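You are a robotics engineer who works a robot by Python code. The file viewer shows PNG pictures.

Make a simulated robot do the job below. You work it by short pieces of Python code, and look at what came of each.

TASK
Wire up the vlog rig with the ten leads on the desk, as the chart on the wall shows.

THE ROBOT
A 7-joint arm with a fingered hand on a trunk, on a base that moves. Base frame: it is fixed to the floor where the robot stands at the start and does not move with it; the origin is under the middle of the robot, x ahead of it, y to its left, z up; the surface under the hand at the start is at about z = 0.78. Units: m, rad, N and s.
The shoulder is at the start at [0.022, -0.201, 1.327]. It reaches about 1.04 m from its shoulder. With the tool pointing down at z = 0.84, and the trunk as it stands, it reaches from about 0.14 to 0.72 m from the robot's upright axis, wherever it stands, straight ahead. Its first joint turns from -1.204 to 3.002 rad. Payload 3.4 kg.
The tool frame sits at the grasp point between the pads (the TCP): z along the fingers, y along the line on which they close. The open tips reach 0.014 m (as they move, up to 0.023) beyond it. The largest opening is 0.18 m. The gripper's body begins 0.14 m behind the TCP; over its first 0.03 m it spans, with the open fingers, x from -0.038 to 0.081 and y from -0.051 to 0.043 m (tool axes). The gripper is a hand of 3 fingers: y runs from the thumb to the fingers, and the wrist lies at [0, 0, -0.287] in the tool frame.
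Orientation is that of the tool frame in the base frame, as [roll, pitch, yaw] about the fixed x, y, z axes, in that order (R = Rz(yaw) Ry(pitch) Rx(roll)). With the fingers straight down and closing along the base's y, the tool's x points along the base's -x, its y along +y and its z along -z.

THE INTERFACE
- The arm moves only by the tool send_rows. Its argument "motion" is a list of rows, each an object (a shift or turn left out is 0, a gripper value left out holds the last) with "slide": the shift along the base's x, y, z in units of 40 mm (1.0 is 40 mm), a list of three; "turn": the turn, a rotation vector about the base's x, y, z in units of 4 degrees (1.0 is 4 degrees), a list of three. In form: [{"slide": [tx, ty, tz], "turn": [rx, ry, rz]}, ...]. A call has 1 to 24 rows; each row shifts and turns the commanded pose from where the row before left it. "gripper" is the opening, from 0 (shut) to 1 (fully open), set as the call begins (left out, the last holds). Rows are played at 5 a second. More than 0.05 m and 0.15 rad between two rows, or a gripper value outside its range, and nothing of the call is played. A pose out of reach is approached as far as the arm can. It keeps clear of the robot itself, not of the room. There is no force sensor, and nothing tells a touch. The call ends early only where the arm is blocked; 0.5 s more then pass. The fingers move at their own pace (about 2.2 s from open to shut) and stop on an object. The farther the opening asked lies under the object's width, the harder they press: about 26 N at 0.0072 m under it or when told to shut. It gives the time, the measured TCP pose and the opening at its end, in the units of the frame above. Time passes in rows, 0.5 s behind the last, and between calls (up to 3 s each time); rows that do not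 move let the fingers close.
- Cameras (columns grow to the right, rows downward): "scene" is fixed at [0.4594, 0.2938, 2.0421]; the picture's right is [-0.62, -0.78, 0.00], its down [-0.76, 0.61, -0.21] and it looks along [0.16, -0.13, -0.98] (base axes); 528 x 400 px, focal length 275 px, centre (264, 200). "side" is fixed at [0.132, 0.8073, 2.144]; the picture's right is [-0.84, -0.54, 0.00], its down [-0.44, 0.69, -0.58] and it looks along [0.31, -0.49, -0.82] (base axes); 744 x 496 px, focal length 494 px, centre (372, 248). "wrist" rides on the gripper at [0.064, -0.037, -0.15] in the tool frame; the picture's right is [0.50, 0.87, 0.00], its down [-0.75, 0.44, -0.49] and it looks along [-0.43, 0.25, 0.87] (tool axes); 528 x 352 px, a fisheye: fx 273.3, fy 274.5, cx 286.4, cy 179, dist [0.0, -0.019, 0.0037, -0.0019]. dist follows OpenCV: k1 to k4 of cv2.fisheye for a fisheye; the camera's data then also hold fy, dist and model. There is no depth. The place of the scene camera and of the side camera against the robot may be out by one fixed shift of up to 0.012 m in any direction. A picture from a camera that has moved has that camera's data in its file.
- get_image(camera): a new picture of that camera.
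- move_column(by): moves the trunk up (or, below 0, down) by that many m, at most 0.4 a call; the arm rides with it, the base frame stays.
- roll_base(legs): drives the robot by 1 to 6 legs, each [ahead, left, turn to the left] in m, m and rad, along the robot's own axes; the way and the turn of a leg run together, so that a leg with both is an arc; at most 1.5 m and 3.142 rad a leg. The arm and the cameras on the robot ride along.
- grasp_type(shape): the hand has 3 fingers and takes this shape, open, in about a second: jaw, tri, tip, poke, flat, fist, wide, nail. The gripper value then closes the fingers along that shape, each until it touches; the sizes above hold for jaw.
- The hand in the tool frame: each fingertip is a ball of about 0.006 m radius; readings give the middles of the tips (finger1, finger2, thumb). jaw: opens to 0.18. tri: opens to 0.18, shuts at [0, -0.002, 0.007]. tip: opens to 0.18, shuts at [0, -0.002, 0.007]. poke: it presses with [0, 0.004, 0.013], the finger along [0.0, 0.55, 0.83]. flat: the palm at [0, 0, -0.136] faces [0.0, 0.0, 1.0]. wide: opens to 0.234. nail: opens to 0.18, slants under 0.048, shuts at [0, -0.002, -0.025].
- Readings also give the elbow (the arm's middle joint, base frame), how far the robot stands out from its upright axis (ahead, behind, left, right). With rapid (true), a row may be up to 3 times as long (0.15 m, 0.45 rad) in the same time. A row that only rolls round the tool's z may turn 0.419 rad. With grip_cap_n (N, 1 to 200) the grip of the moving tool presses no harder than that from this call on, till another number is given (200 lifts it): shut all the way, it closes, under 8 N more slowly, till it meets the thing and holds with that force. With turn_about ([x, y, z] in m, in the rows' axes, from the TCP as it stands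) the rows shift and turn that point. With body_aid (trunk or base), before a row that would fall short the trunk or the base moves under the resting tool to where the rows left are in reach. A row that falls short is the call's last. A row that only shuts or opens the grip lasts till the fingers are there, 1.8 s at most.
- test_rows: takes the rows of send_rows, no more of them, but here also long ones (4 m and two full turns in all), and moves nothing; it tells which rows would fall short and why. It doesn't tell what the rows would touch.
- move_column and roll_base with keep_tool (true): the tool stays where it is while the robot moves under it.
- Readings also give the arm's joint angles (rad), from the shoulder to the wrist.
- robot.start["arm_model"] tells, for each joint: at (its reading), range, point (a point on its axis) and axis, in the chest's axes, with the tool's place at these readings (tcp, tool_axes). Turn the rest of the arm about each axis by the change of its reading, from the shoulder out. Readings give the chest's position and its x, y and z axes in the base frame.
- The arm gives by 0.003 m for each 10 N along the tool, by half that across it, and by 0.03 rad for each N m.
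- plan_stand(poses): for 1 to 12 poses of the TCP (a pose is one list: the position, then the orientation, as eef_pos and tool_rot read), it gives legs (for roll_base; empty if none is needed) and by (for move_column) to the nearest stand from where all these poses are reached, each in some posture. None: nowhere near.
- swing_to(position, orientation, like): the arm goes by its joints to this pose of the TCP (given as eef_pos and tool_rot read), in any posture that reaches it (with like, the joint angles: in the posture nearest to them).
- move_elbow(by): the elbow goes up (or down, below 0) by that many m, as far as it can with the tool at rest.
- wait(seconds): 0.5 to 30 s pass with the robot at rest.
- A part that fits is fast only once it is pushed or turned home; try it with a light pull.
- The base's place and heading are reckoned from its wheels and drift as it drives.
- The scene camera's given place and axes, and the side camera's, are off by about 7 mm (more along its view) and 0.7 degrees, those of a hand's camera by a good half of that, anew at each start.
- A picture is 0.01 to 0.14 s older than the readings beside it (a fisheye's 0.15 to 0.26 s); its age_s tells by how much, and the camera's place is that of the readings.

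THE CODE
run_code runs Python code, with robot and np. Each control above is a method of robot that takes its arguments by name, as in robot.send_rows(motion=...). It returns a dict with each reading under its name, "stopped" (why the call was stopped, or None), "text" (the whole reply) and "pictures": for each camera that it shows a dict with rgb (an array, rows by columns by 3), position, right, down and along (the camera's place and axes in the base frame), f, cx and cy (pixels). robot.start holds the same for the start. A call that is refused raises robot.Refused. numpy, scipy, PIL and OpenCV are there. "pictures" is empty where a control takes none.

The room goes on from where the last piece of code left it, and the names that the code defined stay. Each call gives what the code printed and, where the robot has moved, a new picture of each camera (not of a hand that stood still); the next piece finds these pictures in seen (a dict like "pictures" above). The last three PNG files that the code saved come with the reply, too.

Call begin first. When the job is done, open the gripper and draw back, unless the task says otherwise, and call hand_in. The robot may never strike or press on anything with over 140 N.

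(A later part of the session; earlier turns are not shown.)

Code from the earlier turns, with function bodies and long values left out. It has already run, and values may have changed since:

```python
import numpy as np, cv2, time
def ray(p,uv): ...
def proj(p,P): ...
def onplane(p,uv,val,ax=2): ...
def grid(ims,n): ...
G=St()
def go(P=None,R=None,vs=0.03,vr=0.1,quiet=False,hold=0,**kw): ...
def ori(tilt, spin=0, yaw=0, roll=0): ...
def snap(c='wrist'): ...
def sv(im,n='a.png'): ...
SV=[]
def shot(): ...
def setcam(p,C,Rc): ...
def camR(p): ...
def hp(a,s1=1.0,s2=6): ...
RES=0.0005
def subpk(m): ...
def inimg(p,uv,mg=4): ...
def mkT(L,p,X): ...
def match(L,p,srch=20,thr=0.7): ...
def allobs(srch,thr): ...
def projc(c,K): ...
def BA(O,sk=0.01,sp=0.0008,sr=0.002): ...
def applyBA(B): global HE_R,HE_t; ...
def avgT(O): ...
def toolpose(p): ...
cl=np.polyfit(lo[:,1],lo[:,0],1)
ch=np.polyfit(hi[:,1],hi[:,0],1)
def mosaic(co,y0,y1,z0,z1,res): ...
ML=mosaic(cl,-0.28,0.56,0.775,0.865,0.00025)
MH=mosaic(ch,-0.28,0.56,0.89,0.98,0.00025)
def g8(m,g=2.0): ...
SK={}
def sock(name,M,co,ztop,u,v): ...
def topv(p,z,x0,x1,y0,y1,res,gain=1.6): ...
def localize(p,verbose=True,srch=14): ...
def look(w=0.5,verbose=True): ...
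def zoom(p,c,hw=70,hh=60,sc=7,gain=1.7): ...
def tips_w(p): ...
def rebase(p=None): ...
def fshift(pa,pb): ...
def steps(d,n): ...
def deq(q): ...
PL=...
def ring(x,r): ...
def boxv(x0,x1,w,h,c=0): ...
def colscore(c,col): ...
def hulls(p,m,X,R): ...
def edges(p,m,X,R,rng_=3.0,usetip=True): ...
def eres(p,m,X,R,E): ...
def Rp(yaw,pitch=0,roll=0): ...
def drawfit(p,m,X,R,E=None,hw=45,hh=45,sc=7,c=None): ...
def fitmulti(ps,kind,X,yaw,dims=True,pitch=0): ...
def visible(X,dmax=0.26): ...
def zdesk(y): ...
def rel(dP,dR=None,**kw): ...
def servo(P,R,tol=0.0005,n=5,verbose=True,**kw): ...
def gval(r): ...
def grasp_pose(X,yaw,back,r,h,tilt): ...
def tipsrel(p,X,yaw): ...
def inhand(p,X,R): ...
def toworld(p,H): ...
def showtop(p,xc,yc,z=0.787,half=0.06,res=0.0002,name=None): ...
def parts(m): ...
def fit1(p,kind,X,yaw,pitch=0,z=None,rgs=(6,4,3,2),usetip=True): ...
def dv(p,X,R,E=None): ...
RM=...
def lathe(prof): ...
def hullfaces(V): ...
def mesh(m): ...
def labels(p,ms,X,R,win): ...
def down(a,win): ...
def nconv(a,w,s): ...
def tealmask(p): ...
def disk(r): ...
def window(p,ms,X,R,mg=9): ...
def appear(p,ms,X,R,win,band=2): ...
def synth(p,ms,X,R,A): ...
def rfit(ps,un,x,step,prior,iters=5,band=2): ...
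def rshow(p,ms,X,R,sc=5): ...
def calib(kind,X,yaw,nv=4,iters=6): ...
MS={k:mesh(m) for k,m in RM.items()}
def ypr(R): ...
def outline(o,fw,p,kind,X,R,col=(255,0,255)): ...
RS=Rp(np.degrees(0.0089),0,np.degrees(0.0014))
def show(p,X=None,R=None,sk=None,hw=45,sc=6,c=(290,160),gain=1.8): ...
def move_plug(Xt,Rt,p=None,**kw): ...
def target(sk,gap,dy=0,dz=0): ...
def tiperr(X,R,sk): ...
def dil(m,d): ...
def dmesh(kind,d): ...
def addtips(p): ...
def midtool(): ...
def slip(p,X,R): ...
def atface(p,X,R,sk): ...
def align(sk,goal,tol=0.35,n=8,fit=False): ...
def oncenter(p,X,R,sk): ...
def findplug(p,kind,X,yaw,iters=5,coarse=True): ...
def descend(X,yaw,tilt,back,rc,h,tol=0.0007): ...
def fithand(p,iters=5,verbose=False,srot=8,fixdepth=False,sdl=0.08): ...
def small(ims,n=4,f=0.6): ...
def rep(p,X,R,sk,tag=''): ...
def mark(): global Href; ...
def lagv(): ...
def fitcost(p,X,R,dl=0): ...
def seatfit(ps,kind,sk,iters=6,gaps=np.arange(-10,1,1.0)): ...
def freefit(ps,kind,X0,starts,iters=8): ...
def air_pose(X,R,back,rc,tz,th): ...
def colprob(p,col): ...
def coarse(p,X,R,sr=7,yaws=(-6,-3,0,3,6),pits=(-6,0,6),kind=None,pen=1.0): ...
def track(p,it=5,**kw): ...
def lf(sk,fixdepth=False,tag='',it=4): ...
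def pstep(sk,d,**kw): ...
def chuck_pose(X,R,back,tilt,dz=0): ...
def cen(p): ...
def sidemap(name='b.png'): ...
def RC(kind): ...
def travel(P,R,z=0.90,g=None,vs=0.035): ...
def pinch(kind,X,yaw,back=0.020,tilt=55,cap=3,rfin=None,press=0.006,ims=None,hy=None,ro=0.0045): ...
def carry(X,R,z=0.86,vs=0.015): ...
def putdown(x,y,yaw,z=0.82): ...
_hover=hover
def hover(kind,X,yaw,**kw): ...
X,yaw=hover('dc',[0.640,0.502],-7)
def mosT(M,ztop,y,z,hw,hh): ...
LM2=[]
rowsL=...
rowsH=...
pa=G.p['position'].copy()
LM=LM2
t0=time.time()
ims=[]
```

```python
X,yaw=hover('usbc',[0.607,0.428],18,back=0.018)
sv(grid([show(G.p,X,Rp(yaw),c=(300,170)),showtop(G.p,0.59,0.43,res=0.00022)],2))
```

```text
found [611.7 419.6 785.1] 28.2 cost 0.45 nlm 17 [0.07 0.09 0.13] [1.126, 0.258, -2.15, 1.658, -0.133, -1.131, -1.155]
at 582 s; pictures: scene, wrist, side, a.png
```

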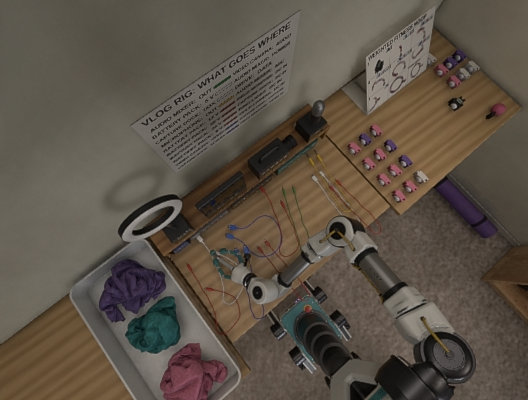

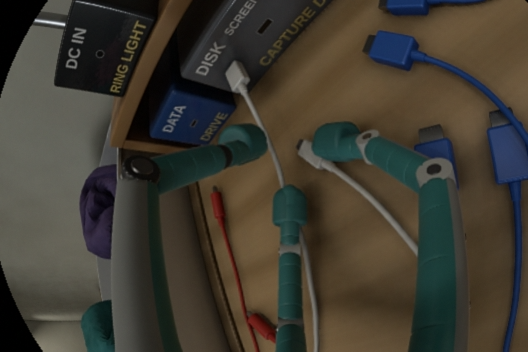

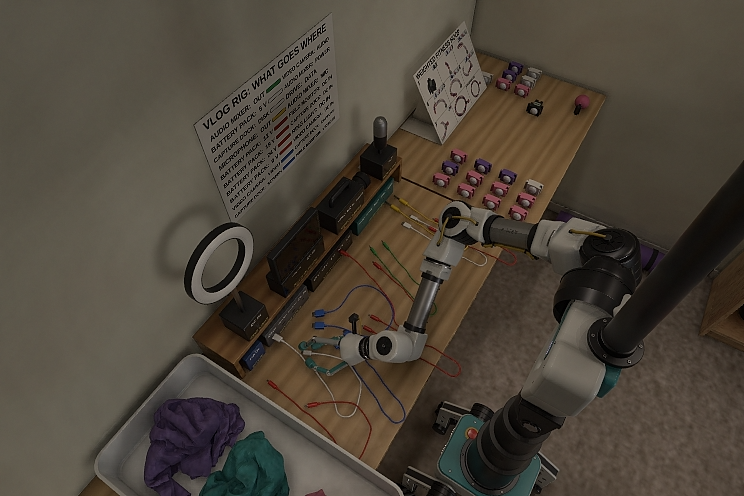

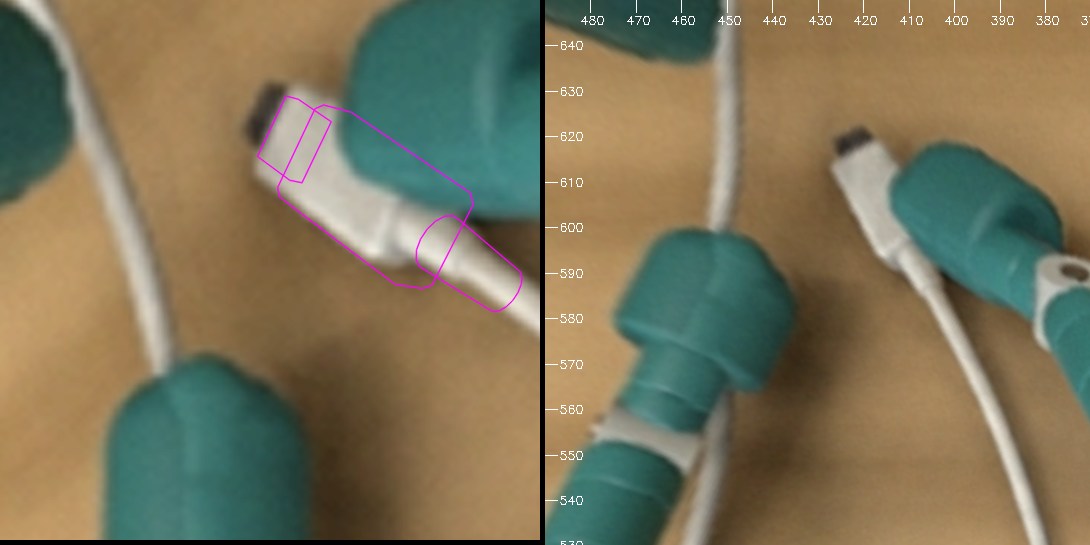

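```python
def coarse(p,X,R,sr=7,yaws=(-6,-3,0,3,6),pits=(-6,0,6),kind=None,pen=1.0):
    kind=kind or G.kind; ms=MS[kind]; S=colprob(p,PL[kind]['col']); S[tealmask(p)>0]=0; S=np.pad(S,40)
    win=window(p,ms,X,R,8); x0,y0,w,h=win; big=S[y0+40-sr:y0+40+h+sr,x0+40-sr:x0+40+w+sr]; piv=np.array([-0.015,0,0]); C=X+R@piv; best=None
    gy,gx=np.mgrid[-sr:sr+1,-sr:sr+1]; isb=np.r_[0,(ms['part']>0)*1.,np.zeros(255-len(ms['part']))].astype(np.float32); m_=ms['m']
    pos=np.maximum(big,0)
    for a in yaws:
        for b in pits:
            R2=R@Rp(a,b); X2=C-R2@piv; T=cv2.resize(isb[labels(p,ms,X2,R2,win)],(w,h),interpolation=cv2.INTER_AREA)
            O_=cv2.dilate(T,disk(5))-T
            e=proj(p,X2+np.array([[-(m_['Lb']+m_['Lr']),0,0],[-(m_['Lb']+m_['Lr']+25),0,0]])*1e-3@R2.T)-[x0,y0]
            cv2.line(O_,tuple(np.round(e[0]).astype(int)),tuple(np.round(e[1]).astype(int)),0,10)
            m=cv2.matchTemplate(big,T,cv2.TM_CCORR)-cv2.matchTemplate(pos,O_,cv2.TM_CCORR)-pen*(0.25*(gx**2+gy**2)+0.12*(a*a+b*b)); j=np.unravel_index(np.argmax(m),m.shape)
            if best is None or m[j]>best[0]: best=(m[j],X2,R2,np.array([j[1]-sr,j[0]-sr]))
    _,X2,R2,d=best; u=proj(p,C)[0]; C2=p['position']+ray(p,u+d)[0]*np.linalg.norm(C-p['position'])
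    return X2+C2-C,R2
def refind(kind,X,yaw,p=None):
    p=p or G.p; G.kind=kind; X=np.array([X[0],X[1],zdesk(X[1])+PL[kind]['hc']*1e-3])
    X2,R2=coarse(p,X,Rp(yaw),12,(-12,-8,-4,0,4,8,12),(0,),pen=0.2); X2=onplane(p,proj(p,X2),X[2])[0]
    X,yaw=findplug(p,kind,X2,ypr(R2)[0],7,False); print('found',np.round(X*1e3,1),round(yaw,1),'cost %.2f nlm %d'%(G.cost,p['nlm']))
    return X,yaw
def hover(kind,X,yaw,tilt=55,back=0.020,z=0.90,hy=None):
    G.kind=kind; P,R=grasp_pose(np.array([X[0],X[1],0.787]),yaw if hy is None else hy,back,RC(kind),0.028,tilt)
    P=P+R[:,0]*0.008
    assert travel(P,R,z,gval(RC(kind)+0.011))
    look(0.5,False); return refind(kind,X,yaw)
X,yaw=refind('usbc',X,yaw); pA=G.p
X,yaw=hover('usbc',X,yaw,back=0.018,z=0.8)
x,cur=freefit([pA,G.p],'usbc',X+Rp(yaw)[:,0]*0.0065,[[0,0,0,yaw-0.5,0,0,0]])
sv(grid([show(G.p,X,Rp(yaw),c=(300,170)),show(G.p,cur[1],cur[2],c=(300,170))],2))
```

```text
found [615.9 421.5 785.1] 27.6 cost 0.26 nlm 17
found [615.9 422.  785.1] 28.5 cost 0.27 nlm 17
tip [ 0.48  0.11 -1.18] ypr [28.  -1.5 -1.1] dl 0.15 cost 0.22
at 584 s; pictures: scene, wrist, side, a.png
```

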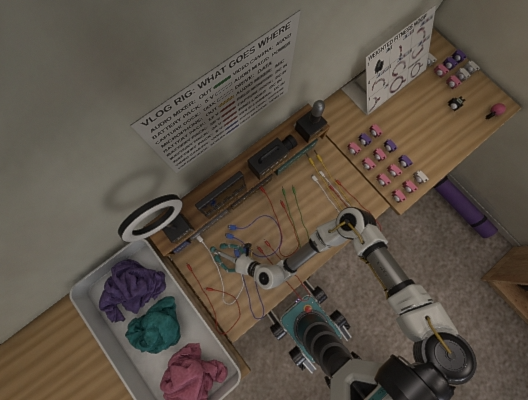

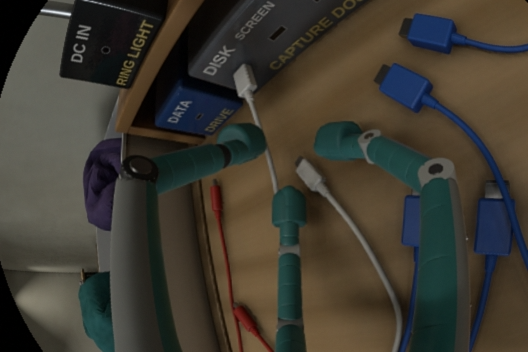

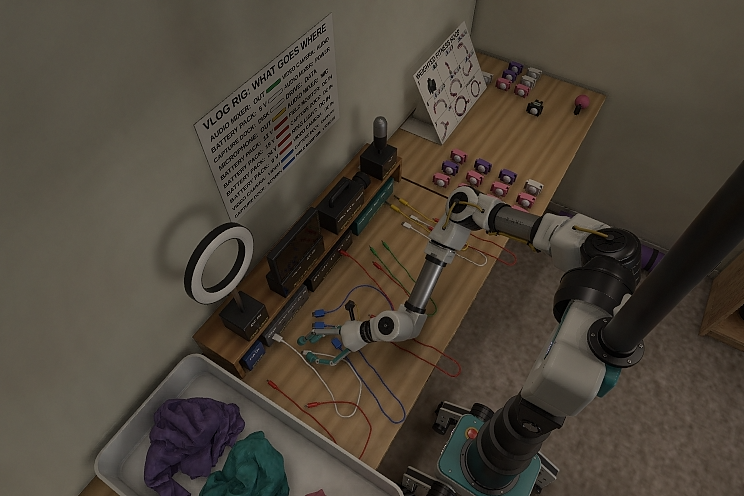

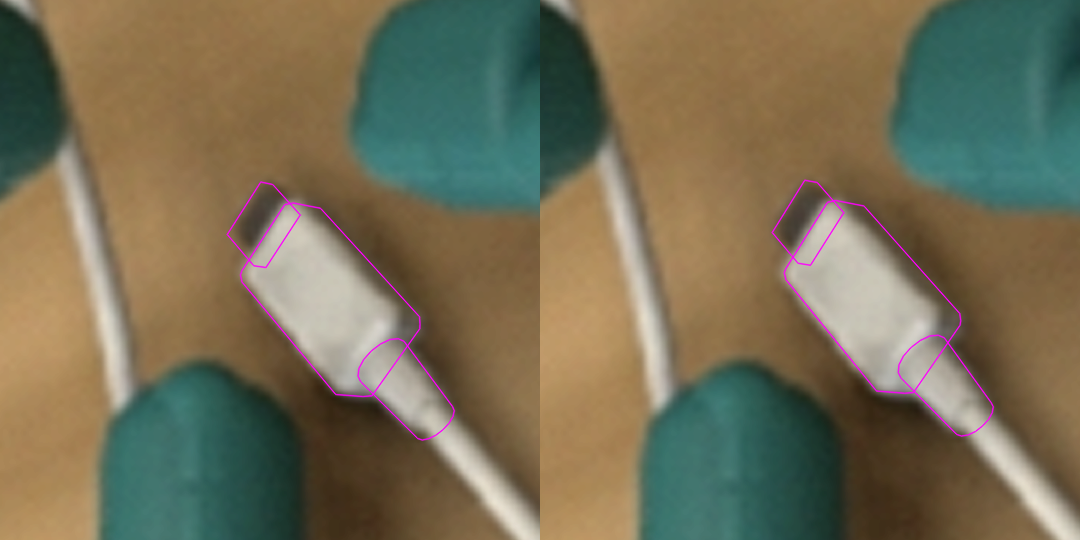

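```python
ims=[]; Xh,Rh=pinch('usbc',X,yaw,back=0.0175,cap=6,rfin=0.011,press=0.0065,ims=ims)
G.tz=1.5
for k in range(2):
    G.r=robot.wait(seconds=2); p,Xh,Rh=lf('drv_data'); print(G.r['fingertips'])
ims.append(show(p,Xh,Rh)); small(ims,4,0.75)
```

```text
down [[-19.1, -14.8, 3.2], [-18.6, 14.0, 5.1], [-3.9, 0.0, 26.7]]
shut 0.0099 [[-14.5, -10.6, 2.1], [-14.9, 11.2, 2.2], [-5.9, 0.5, 15.8]] [-0.79  1.22  0.  ] -0.4 lag [0.8 1.5 2.6]
lifted h=16.8 tip [-89.22 340.75 -18.09] ypr [30.  -2.3 -2.6] mid [-15.8   0.7   0.7] dl 0.05 cost 0.36 nlm 14 t 593
 tip [-88.82 -88.77 -19.56] ypr [29.3 -3.8 -4.5] mid [-16.3   0.8   1.1] dl 0.06 cost 0.29 nlm 14 t 596
[[0.011, 0.006, 0.0073], [-0.0098, 0.0058, 0.0066], [-0.0003, -0.0104, 0.0072]]
 tip [-89.49 -87.82 -18.93] ypr [30.9 -3.4 -6.4] mid [-15.9   0.5   0.6] dl 0.05 cost 0.35 nlm 14 t 598
[[0.0097, 0.0055, 0.0083], [-0.0098, 0.0056, 0.0069], [-0.0003, -0.0104, 0.0072]]
at 598 s; pictures: scene, wrist, side, a.png
```

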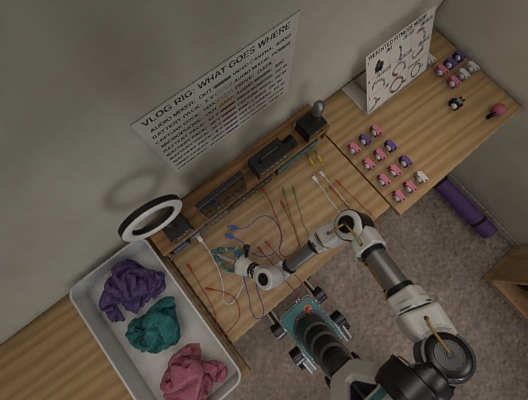

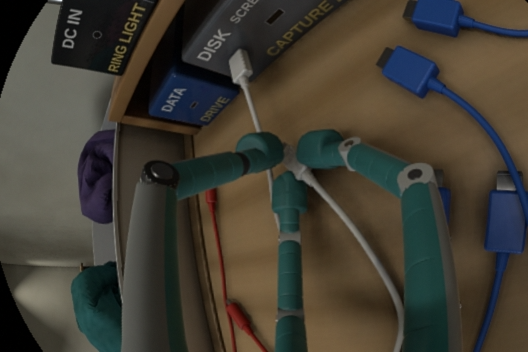

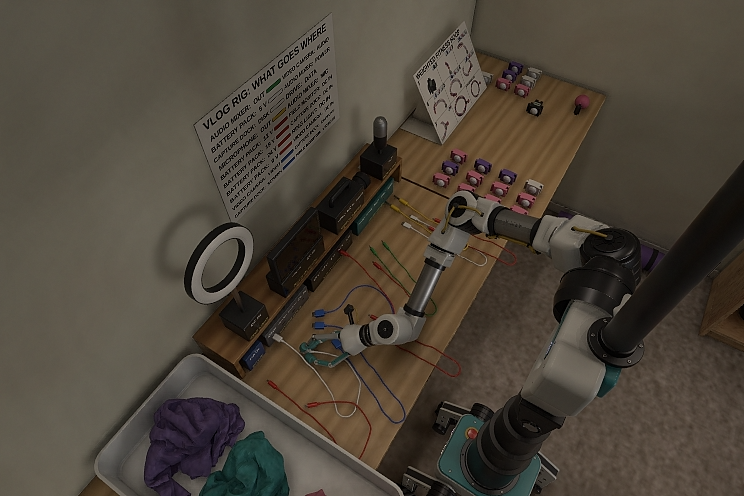

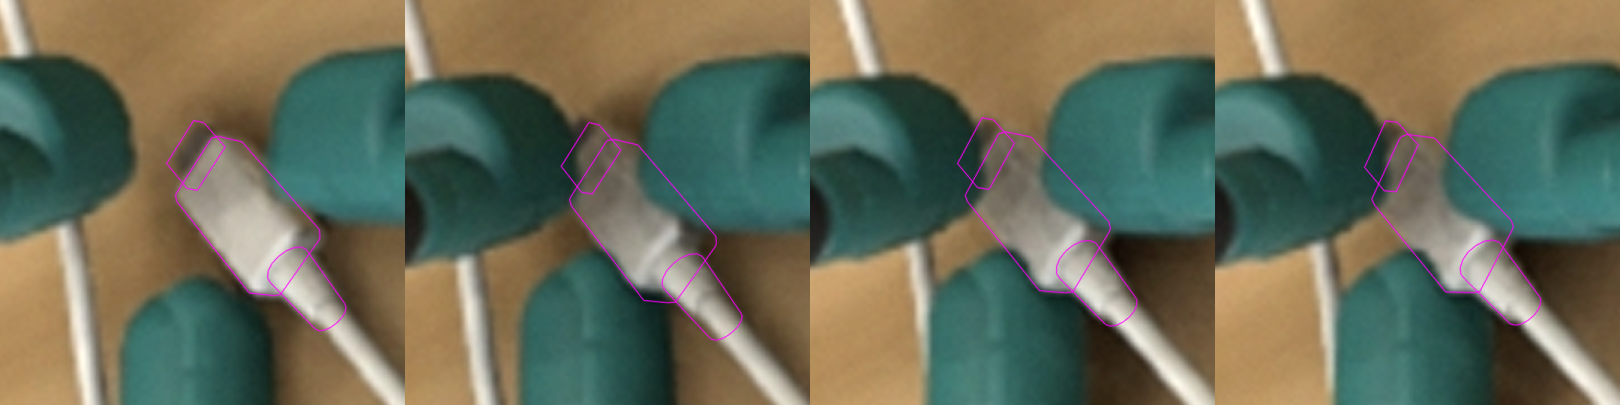

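```python
rel([0,0,0.02],vs=0.008,grip_cap_n=3); p,Xh,Rh=lf('drv_data'); print(G.r['fingertips'])
p,Xh,Rh=lf('drv_data'); print(G.r['fingertips'])
print([round(fitcost(p,Xh+Rh[:,0]*s_*1e-3,Rh),3) for s_ in np.arange(-3,5,1)])
sv(grid([show(p,Xh,Rh,hw=35,sc=9,c=(298,162),gain=2.2),rshow(p,dmesh('usbc',G.dl),Xh,Rh,8)],2))
```

```text
tip [-88.38 -87.42   0.72] ypr [30.7 -3.9 -7.2] mid [-16.4   0.7   0.7] dl 0.02 cost 0.38 nlm 17 t 600
[[0.0116, 0.0061, 0.0076], [-0.0098, 0.0056, 0.0069], [-0.0003, -0.0104, 0.0072]]
 tip [-88.21 -87.25   0.8 ] ypr [30.9 -3.8 -4.4] mid [-16.7   0.8   0.8] dl 0.04 cost 0.37 nlm 17 t 600
[[0.0093, 0.0051, 0.0064], [-0.0098, 0.0056, 0.0069], [-0.0003, -0.0104, 0.0072]]
[0.307, 0.287, 0.245, 0.236, 0.248, 0.293, 0.345, 0.323]
at 600 s; pictures: scene, wrist, side, a.png
```

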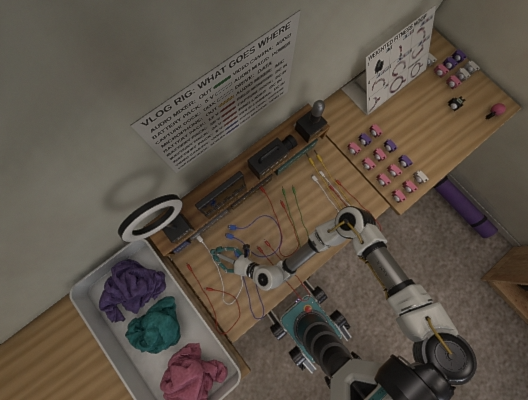

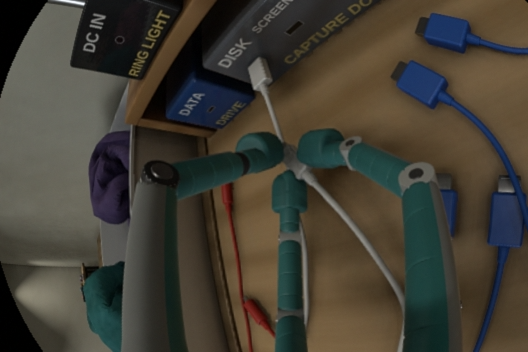

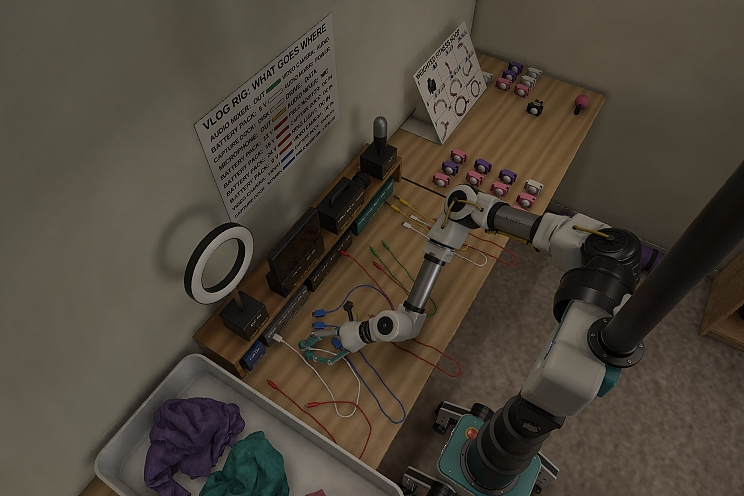

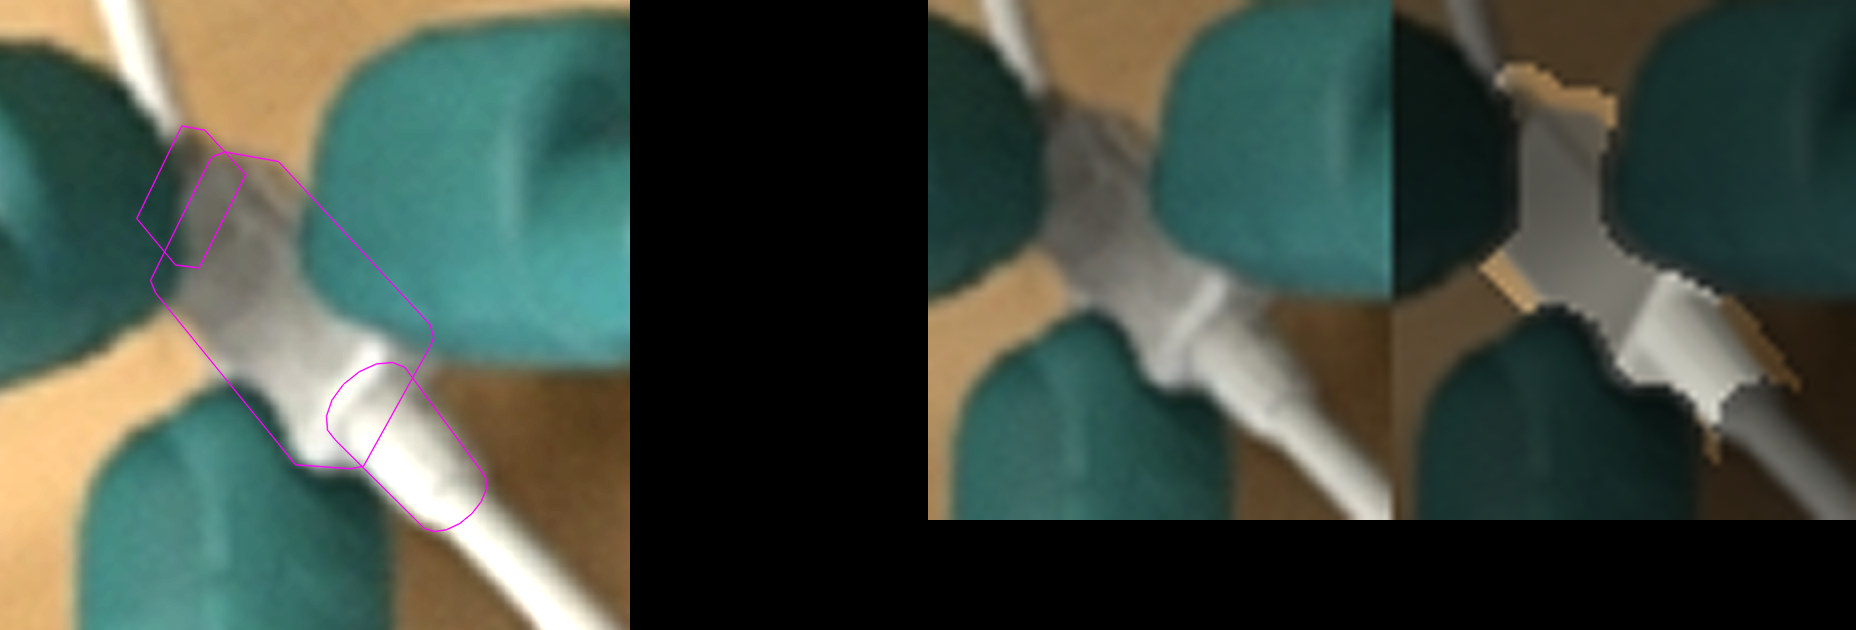

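```python
sk='drv_data'
p,Xh,Rh=carry(target(sk,0.055)[0],RS,0.85); rep(p,Xh,Rh,sk)
def lookavg(n=4):
    ps=[look(0.5,False)]+[snap() for _ in range(n-1)]; p=ps[0]
    p['rgb']=np.round(np.mean([q['rgb'] for q in ps],0)).astype(np.uint8); p.pop('teal',None); return p
for k in range(3):
    p,Xh,Rh=lf(sk,it=6); print(G.r['fingertips'],np.round(G.sd,2))
sv(grid([show(p,Xh,Rh,hw=35,sc=9,c=(298,162),gain=2.2),rshow(p,dmesh('usbc',G.dl),Xh,Rh,8)],2))
```

```text
tip [-54.79  -0.19  -1.37] ypr [ 2.7 -1.3 -0.5] mid [-16.5   1.    0.6] dl 0.05 cost 0.31 nlm 8 t 608
 tip [-54.77   0.01  -0.95] ypr [ 2.7 -0.7  2.7] mid [-16.4   0.9   0.6] dl 0.09 cost 0.28 nlm 8 t 608
[[0.0097, 0.0045, 0.0069], [-0.0101, 0.006, 0.0066], [-0.0003, -0.0104, 0.0072]] [0.27 0.15 0.31 0.2  0.39 0.03 0.91]
 tip [-55.03  -0.23  -0.6 ] ypr [2.2 0.  0.2] mid [-16.2   0.8   0.6] dl 0.04 cost 0.32 nlm 7 t 609
[[0.0104, 0.006, 0.007], [-0.0101, 0.006, 0.0066], [-0.0003, -0.0104, 0.0072]] [0.18 0.11 0.28 0.2  0.42 0.02 0.8 ]
 tip [-55.03  -0.07  -1.15] ypr [ 2.6 -1.5  2.4] mid [-16.3   0.8   0.5] dl 0.07 cost 0.32 nlm 7 t 609
[[0.0104, 0.006, 0.007], [-0.0101, 0.006, 0.0066], [-0.0003, -0.0104, 0.0072]] [0.16 0.11 0.25 0.21 0.4  0.03 0.82]
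at 609 s; pictures: scene, wrist, side, a.png
```

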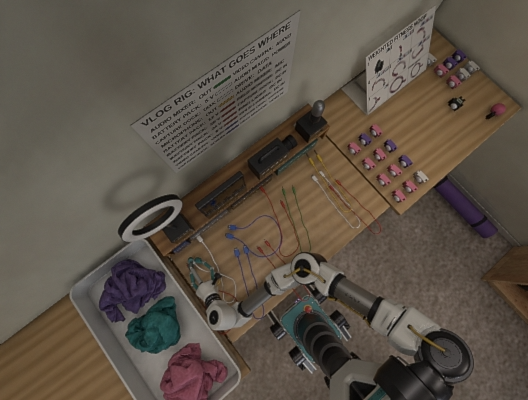

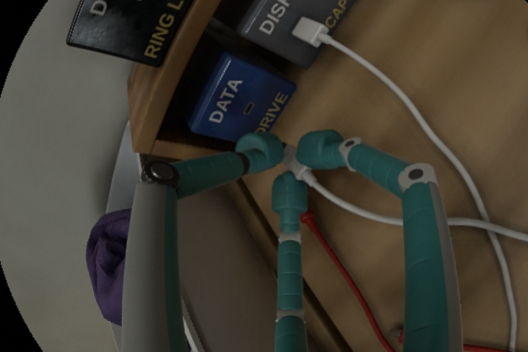

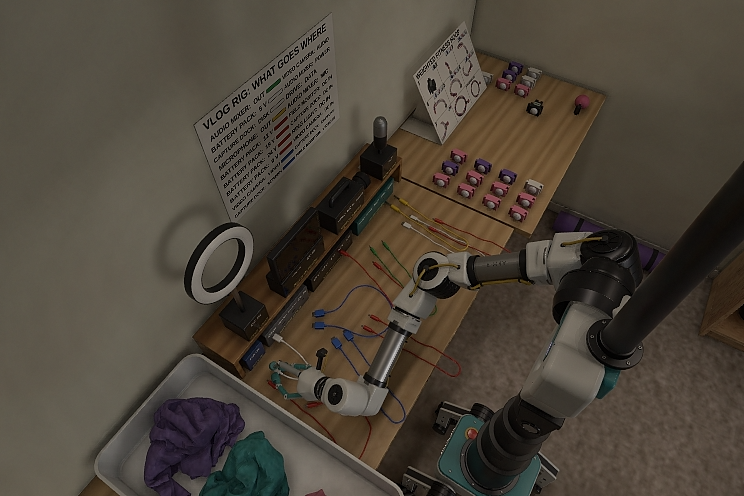

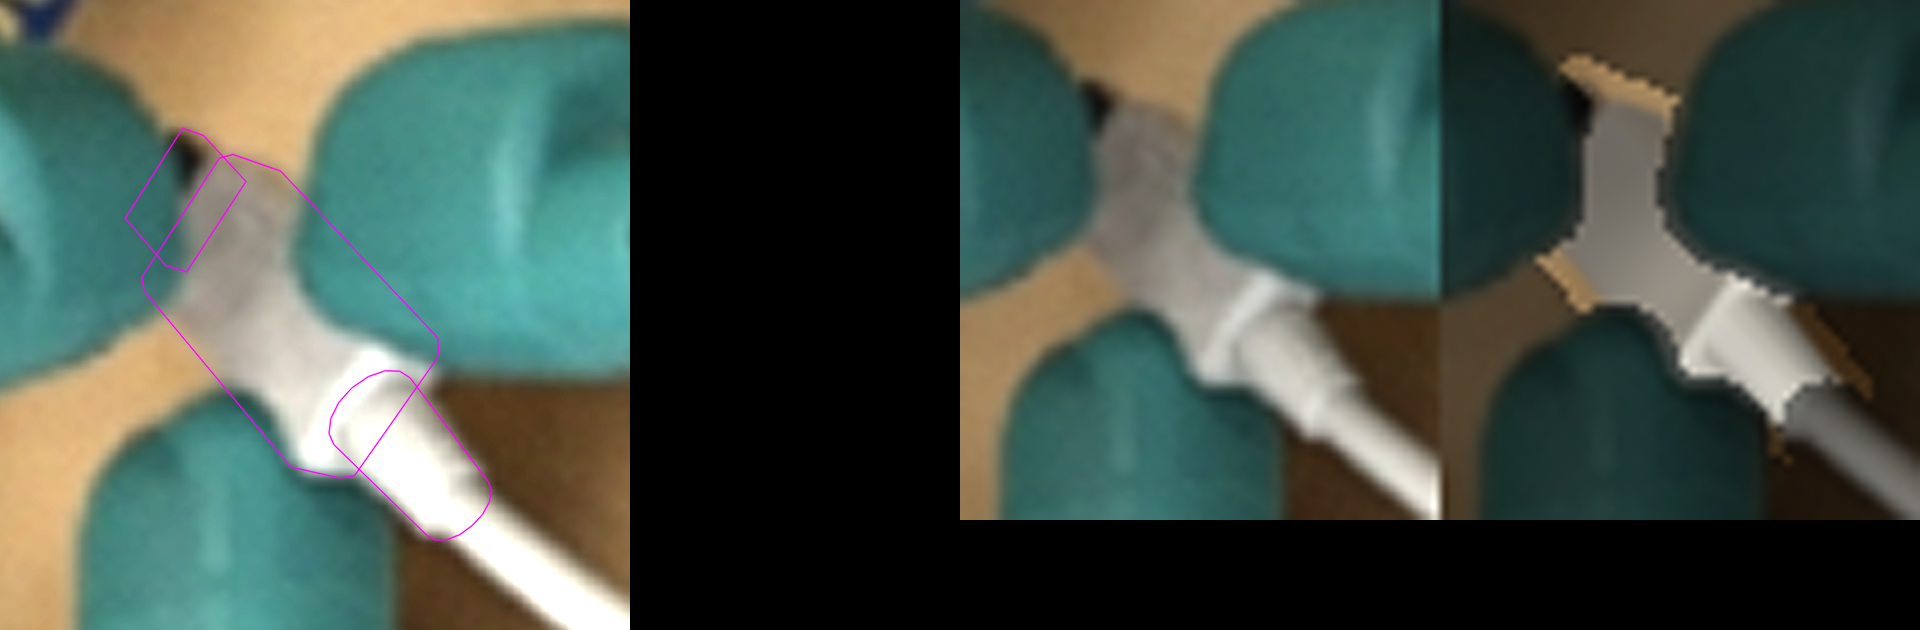

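```python
print(PL); print({k:{a:b for a,b in v.items() if np.size(b)<6} for k,v in RM.items()})
sk='drv_data'
p,X,R=lf(sk)
from PIL import Image
Image.fromarray(p['rgb']).resize((1056,704),Image.BICUBIC).save('/tmp/w.png')
small([show(p,X,R,sk)])
```

```text
{'dc': {'rnd': 1, 'col': 'red', 'Lb': 25.4, 'wb': 11.3, 'hb': 11.3, 'Lt': 9.4, 'wt': 5.2, 'ht': 5.2, 'hc': 5.3, 'W': 11}, 'aux': {'rnd': 1, 'col': 'green', 'Lb': 24.9, 'wb': 9.4, 'hb': 9.4, 'Lt': 13.9, 'wt': 3.4, 'ht': 3.4, 'hc': 4.6, 'W': 9}, 'jack': {'rnd': 1, 'col': 'yellow', 'Lb': 31, 'wb': 13.2, 'hb': 13.2, 'Lt': 28, 'wt': 6.2, 'ht': 6.2, 'hc': 6.45, 'W': 13}, 'usba': {'rnd': 0, 'col': 'white', 'Lb': 25.95, 'wb': 16.5, 'hb': 7.7, 'Lt': 9.3, 'wt': 12.3, 'ht': 2.4, 'hc': 4.0, 'W': 16}, 'usbc': {'rnd': 0, 'col': 'white', 'Lb': 23.5, 'wb': 12.6, 'hb': 6.7, 'Lt': 7.05, 'wt': 8.95, 'ht': 0.7, 'hc': 3.3, 'W': 12}, 'hdmi': {'rnd': 0, 'col': 'blue', 'Lb': 27.1, 'wb': 19.95, 'hb': 10.5, 'Lt': 9.5, 'wt': 14.2, 'ht': 2.4, 'hc': 5.5, 'zb': 0.68, 'W': 20}}
{'dc': {'rnd': 1, 'Lb': 25.9, 'wb': 11.55, 'Lt': 9.4, 'wt': 5.7, 'r0': 3.9, 'r1': 2.6, 'Lr': 11.1}, 'aux': {'rnd': 1, 'Lb': 25.6, 'wb': 10.0, 'Lt': 13.7, 'wt': 3.5, 'r0': 3.9, 'r1': 2.55, 'Lr': 11}, 'jack': {'rnd': 1, 'Lb': 31.6, 'wb': 13.55, 'Lt': 28.2, 'wt': 6.6, 'r0': 3.8, 'r1': 3.0, 'Lr': 11}, 'usba': {'rnd': 0, 'Lb': 26, 'wb': 16.5, 'hb': 8.1, 'ch': 1.0, 'Lt': 8.9, 'wt': 12.15, 'ht': 3.8, 'r0': 3.6, 'r1': 2.6, 'Lr': 11}, 'usbc': {'rnd': 0, 'Lb': 23.4, 'wb': 12.6, 'hb': 7.2, 'ch': 1.0, 'Lt': 6.5, 'wt': 8.5, 'ht': 2.3, 'r0': 3.5, 'r1': 2.7, 'Lr': 10.8}, 'hdmi': {'rnd': 0, 'Lb': 27.6, 'wb': 20.6, 'hb': 11.8, 'ch': 1.5, 'Lt': 8.75, 'wt': 14.1, 'ht': 3.5, 'r0': 3.9, 'r1': 2.6, 'Lr': 11}}
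 tip [-54.99   0.09  -1.76] ypr [ 2.7 -1.9  1.6] mid [-16.4   0.7   1. ] dl 0.07 cost 0.29 nlm 8 t 610
at 610 s; pictures: scene, wrist, side, w.png, a.png
```

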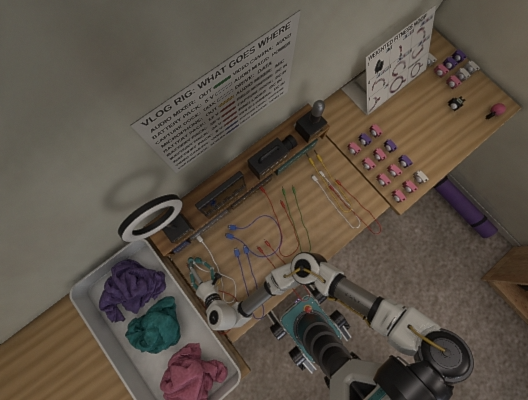

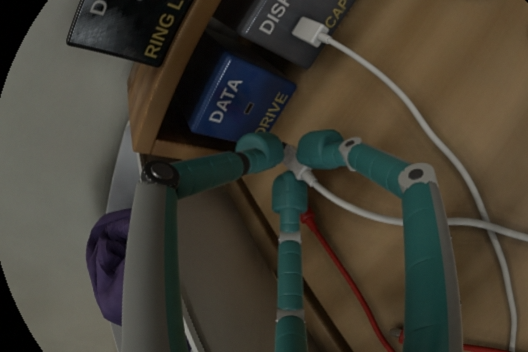

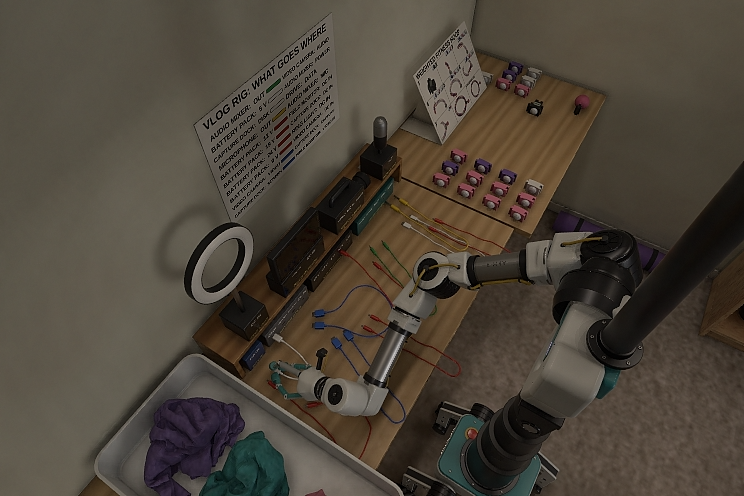

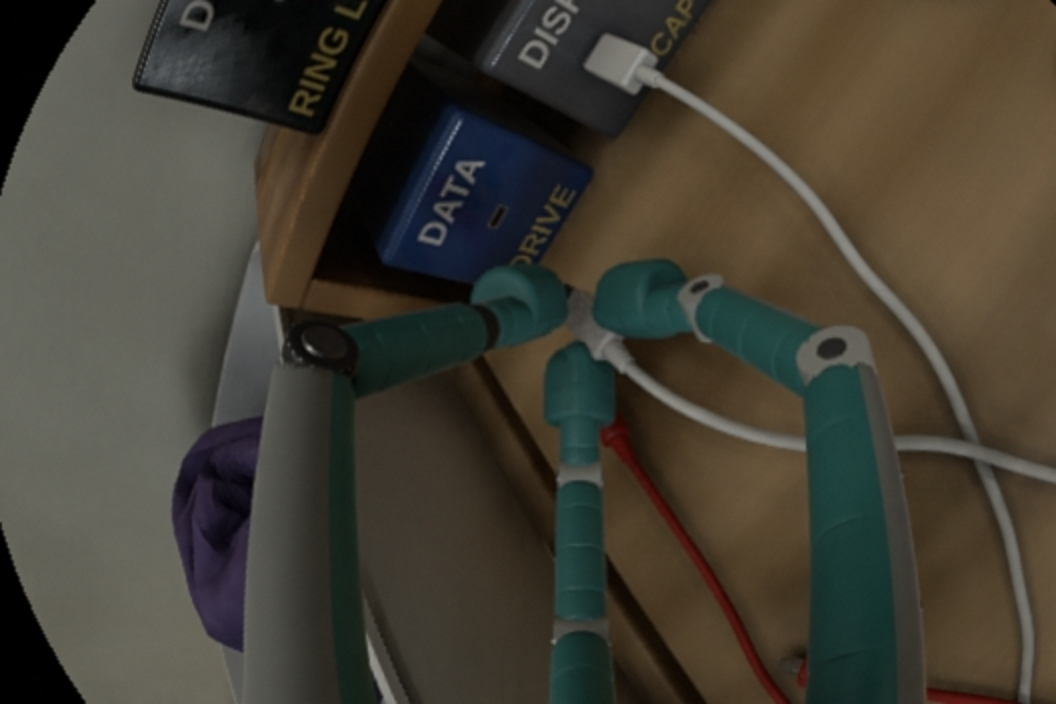

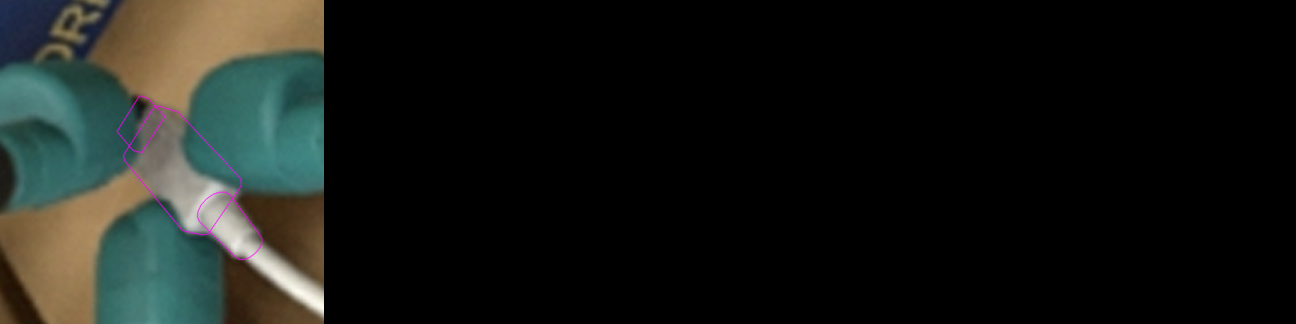

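```python
G.tz=1.0
ims=[]
move_plug(*target(sk,0.012),vs=0.012); p,X,R=lf(sk); ims.append(show(p,X,R,sk))
move_plug(*target(sk,0.004),vs=0.006); p,X,R=lf(sk); ims.append(show(p,X,R,sk))
p,X,R=lf(sk); ims.append(show(p,None,None,None))
small(ims,3,0.8)
```

```text
tip [-11.34  -1.9   -0.3 ] ypr [-0.7 -0.3 -0.1] mid [-16.4   1.    0.8] dl 0.12 cost 0.36 nlm 5 t 611
 tip [-4.75 -0.93  0.27] ypr [-1.   2.9 -1.2] mid [-16.8   1.2   1.3] dl 0.07 cost 0.33 nlm 5 t 613
 tip [-4.58 -0.83  0.05] ypr [-0.4  2.3 -0.4] mid [-16.9   1.3   1.2] dl 0.10 cost 0.29 nlm 5 t 614
at 614 s; pictures: scene, wrist, side, a.png
```

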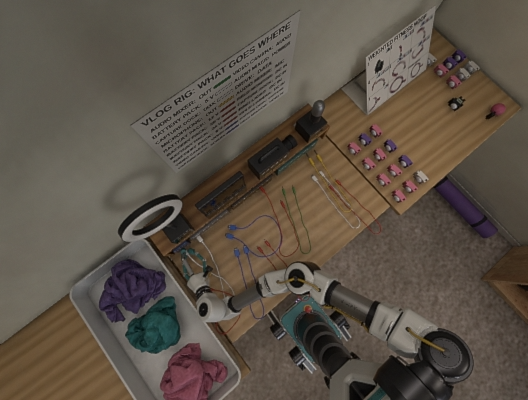

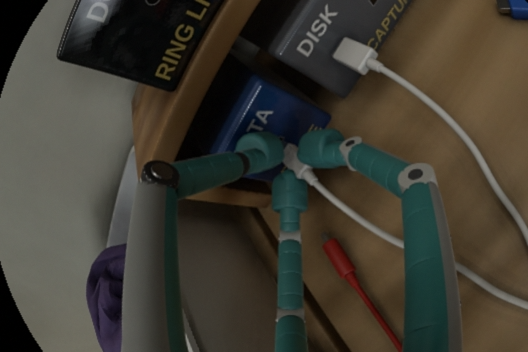

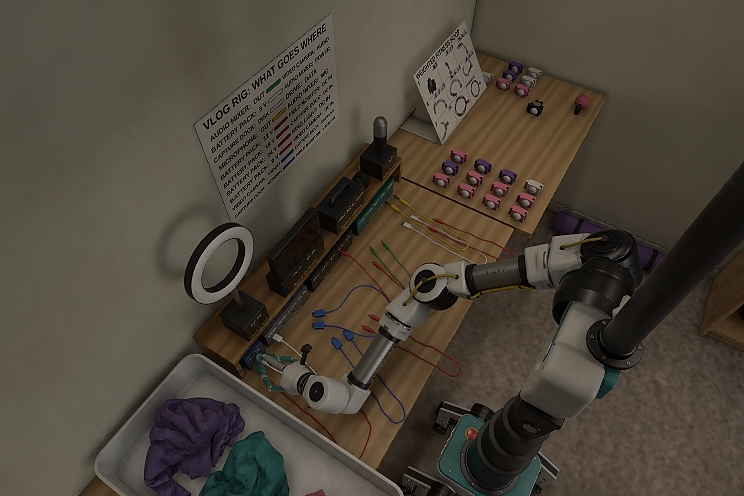

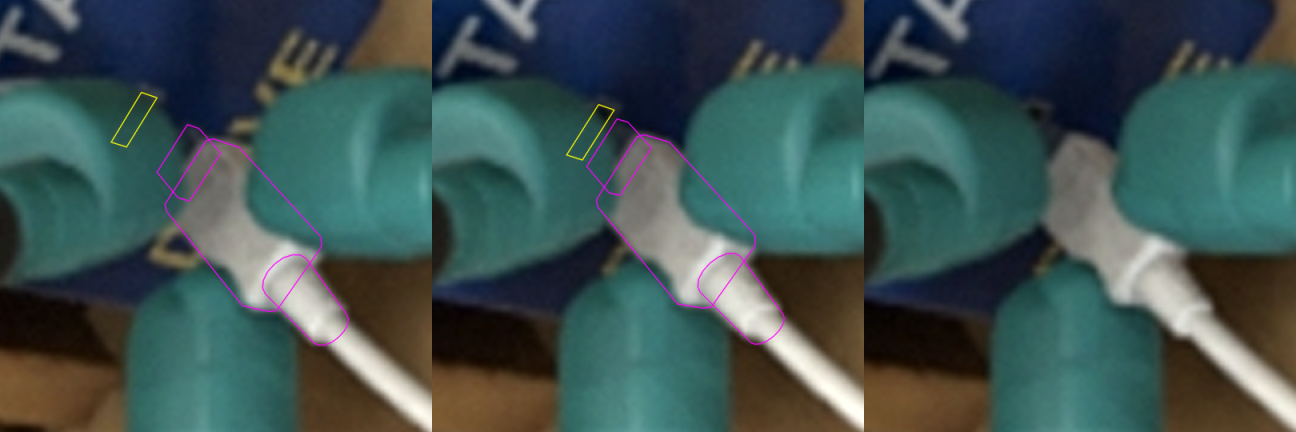

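```python
ims=[]
k=align(sk,np.array([-2.0,0,0]),0.35); p,X,R=lf(sk,tag='aligned %d'%k); ims.append(show(p,X,R,sk))
mark()
p,X,R=pstep(sk,[2,0,0]); ims.append(show(p,X,R,sk))
small(ims,3,0.8)
```

```text
aligned 2 tip [-2.56  0.08  0.98] ypr [-1.7  4.2 -0.2] mid [-16.6   0.9   0.8] dl 0.13 cost 0.29 nlm 5 t 616
slip[ 0.   0.2 -0.4] lag[-1.1  0.3 -0.1] oc[-1.4  0.7  0.3 -0.4] tip [-1.62  0.6   0.52] ypr [-1.1  3.2  0.5] mid [-16.6   0.9   0.7] dl 0.12 cost 0.29 nlm 5 t 617
at 617 s; pictures: scene, wrist, side, a.png
```

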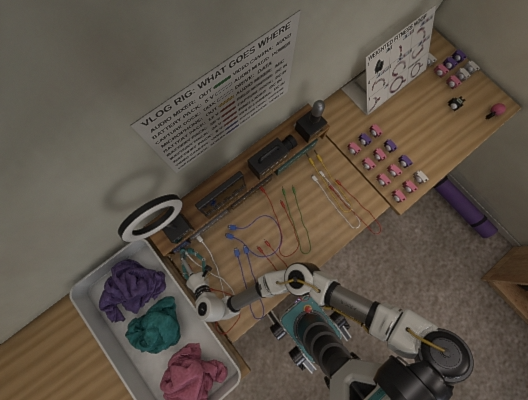

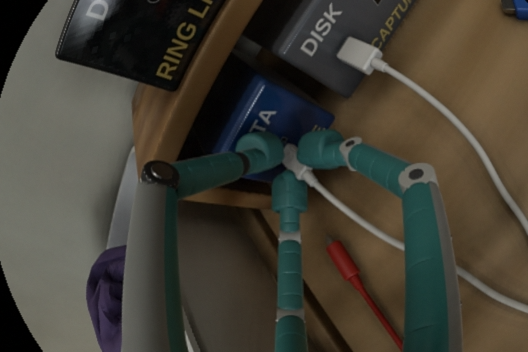

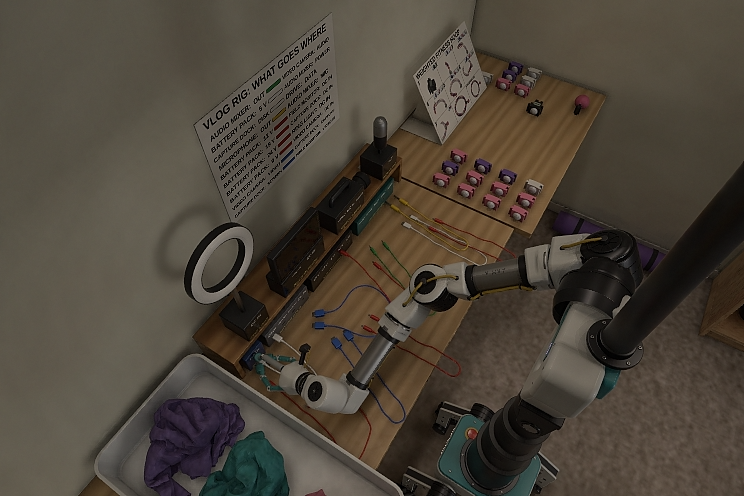

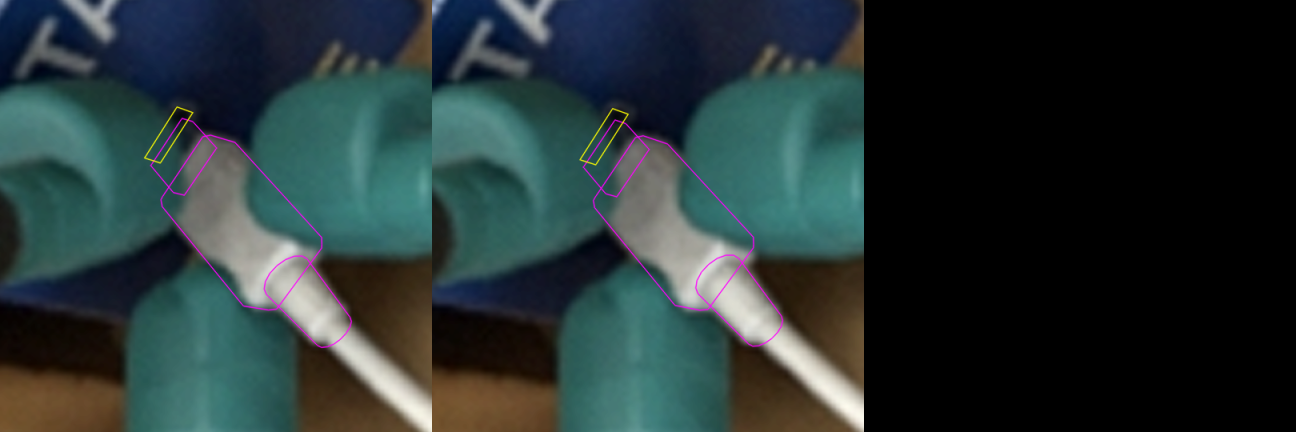

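```python
ims=[]
move_plug(*target(sk,0.0015)); p,X,R=lf(sk); 
k=align(sk,np.array([-1.2,0,0]),0.35); p,X,R=lf(sk,tag='aligned %d'%k); ims.append(show(p,X,R,sk))
mark()
p,X,R=pstep(sk,[2,0,0]); ims.append(show(p,X,R,sk))
small(ims,3,0.8)
```

```text
tip [-1.56  0.61  0.78] ypr [ 1.5  1.2 -2.8] mid [-16.3   1.    0.6] dl 0.09 cost 0.29 nlm 6 t 618
aligned 3 tip [-1.82  0.25  2.58] ypr [ 1.   6.  -7.7] mid [-15.8   0.8   0.2] dl 0.07 cost 0.31 nlm 6 t 622
slip[-0.3  0.1 -1.4] lag[-1.2  0.1  0. ] oc[-0.5  0.8  0.3 -1.1] tip [-1.28  0.45  1.12] ypr [ 1.5  2.9 -4.5] mid [-15.4   0.8   0.4] dl 0.11 cost 0.31 nlm 6 t 623
at 623 s; pictures: scene, wrist, side, a.png
```

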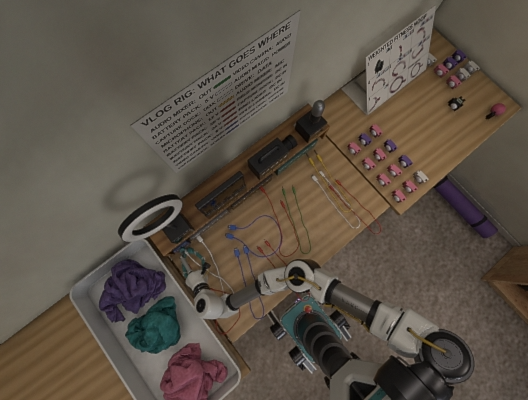

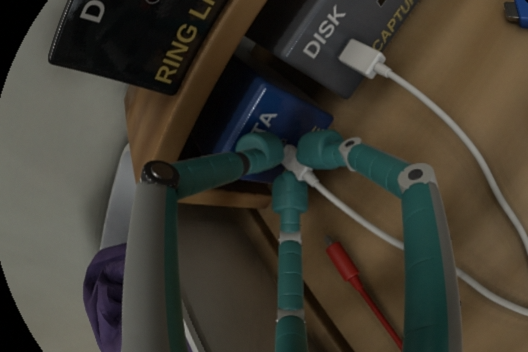

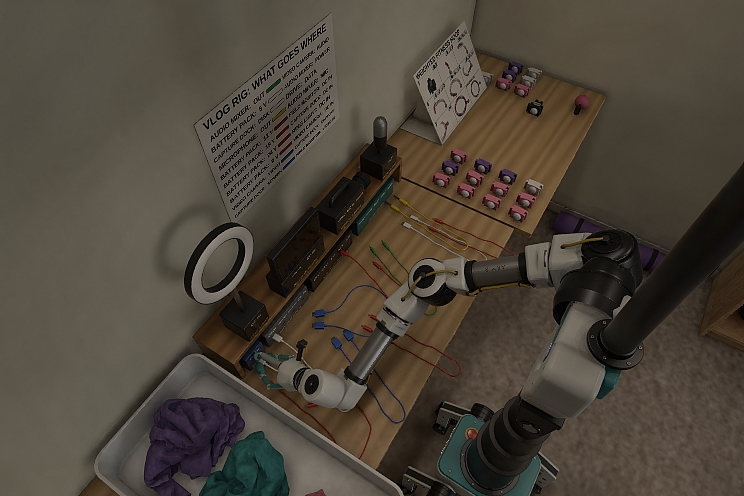

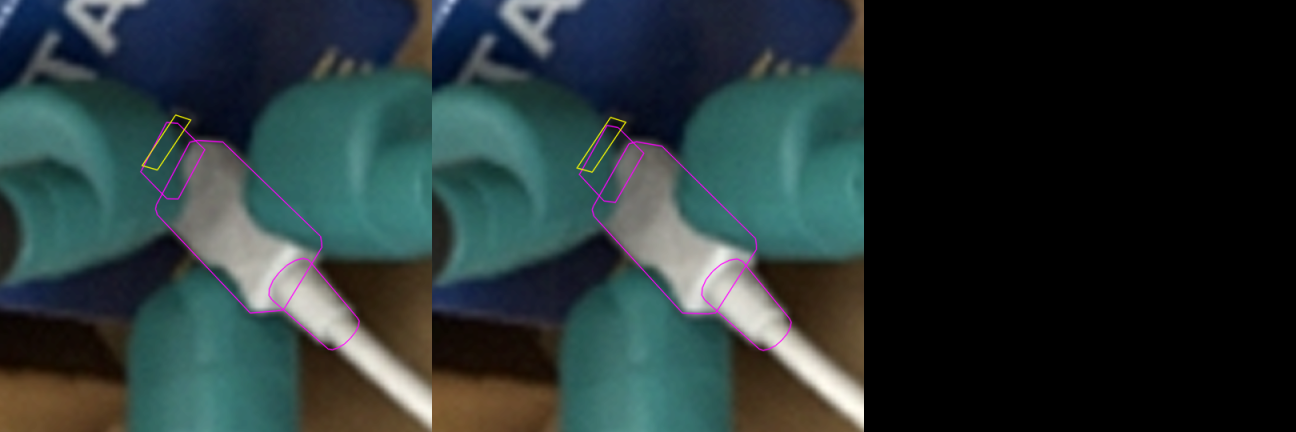

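```python
ps=[look(0.5,False) for _ in range(3)]
p=dict(ps[-1]); p['rgb']=np.mean([q['rgb'].astype(float) for q in ps],0).astype(np.uint8)
X,R=toworld(p,G.H)
a=show(p,None,None,None,hw=22,sc=14,c=(286,150),gain=3.0); b=show(p,X,R,sk,hw=22,sc=14,c=(286,150),gain=3.0)
sv(grid([a,b],2))
print((tips_w(p)-SK[sk])@RS*1e3, G.r['width'])
```

```text
[[-23.651   -9.2668   0.7177]
 [-23.5414  11.1078  -0.3437]
 [-13.6641   2.0231  13.2676]] 0.0094
at 625 s; pictures: scene, wrist, side, a.png
```

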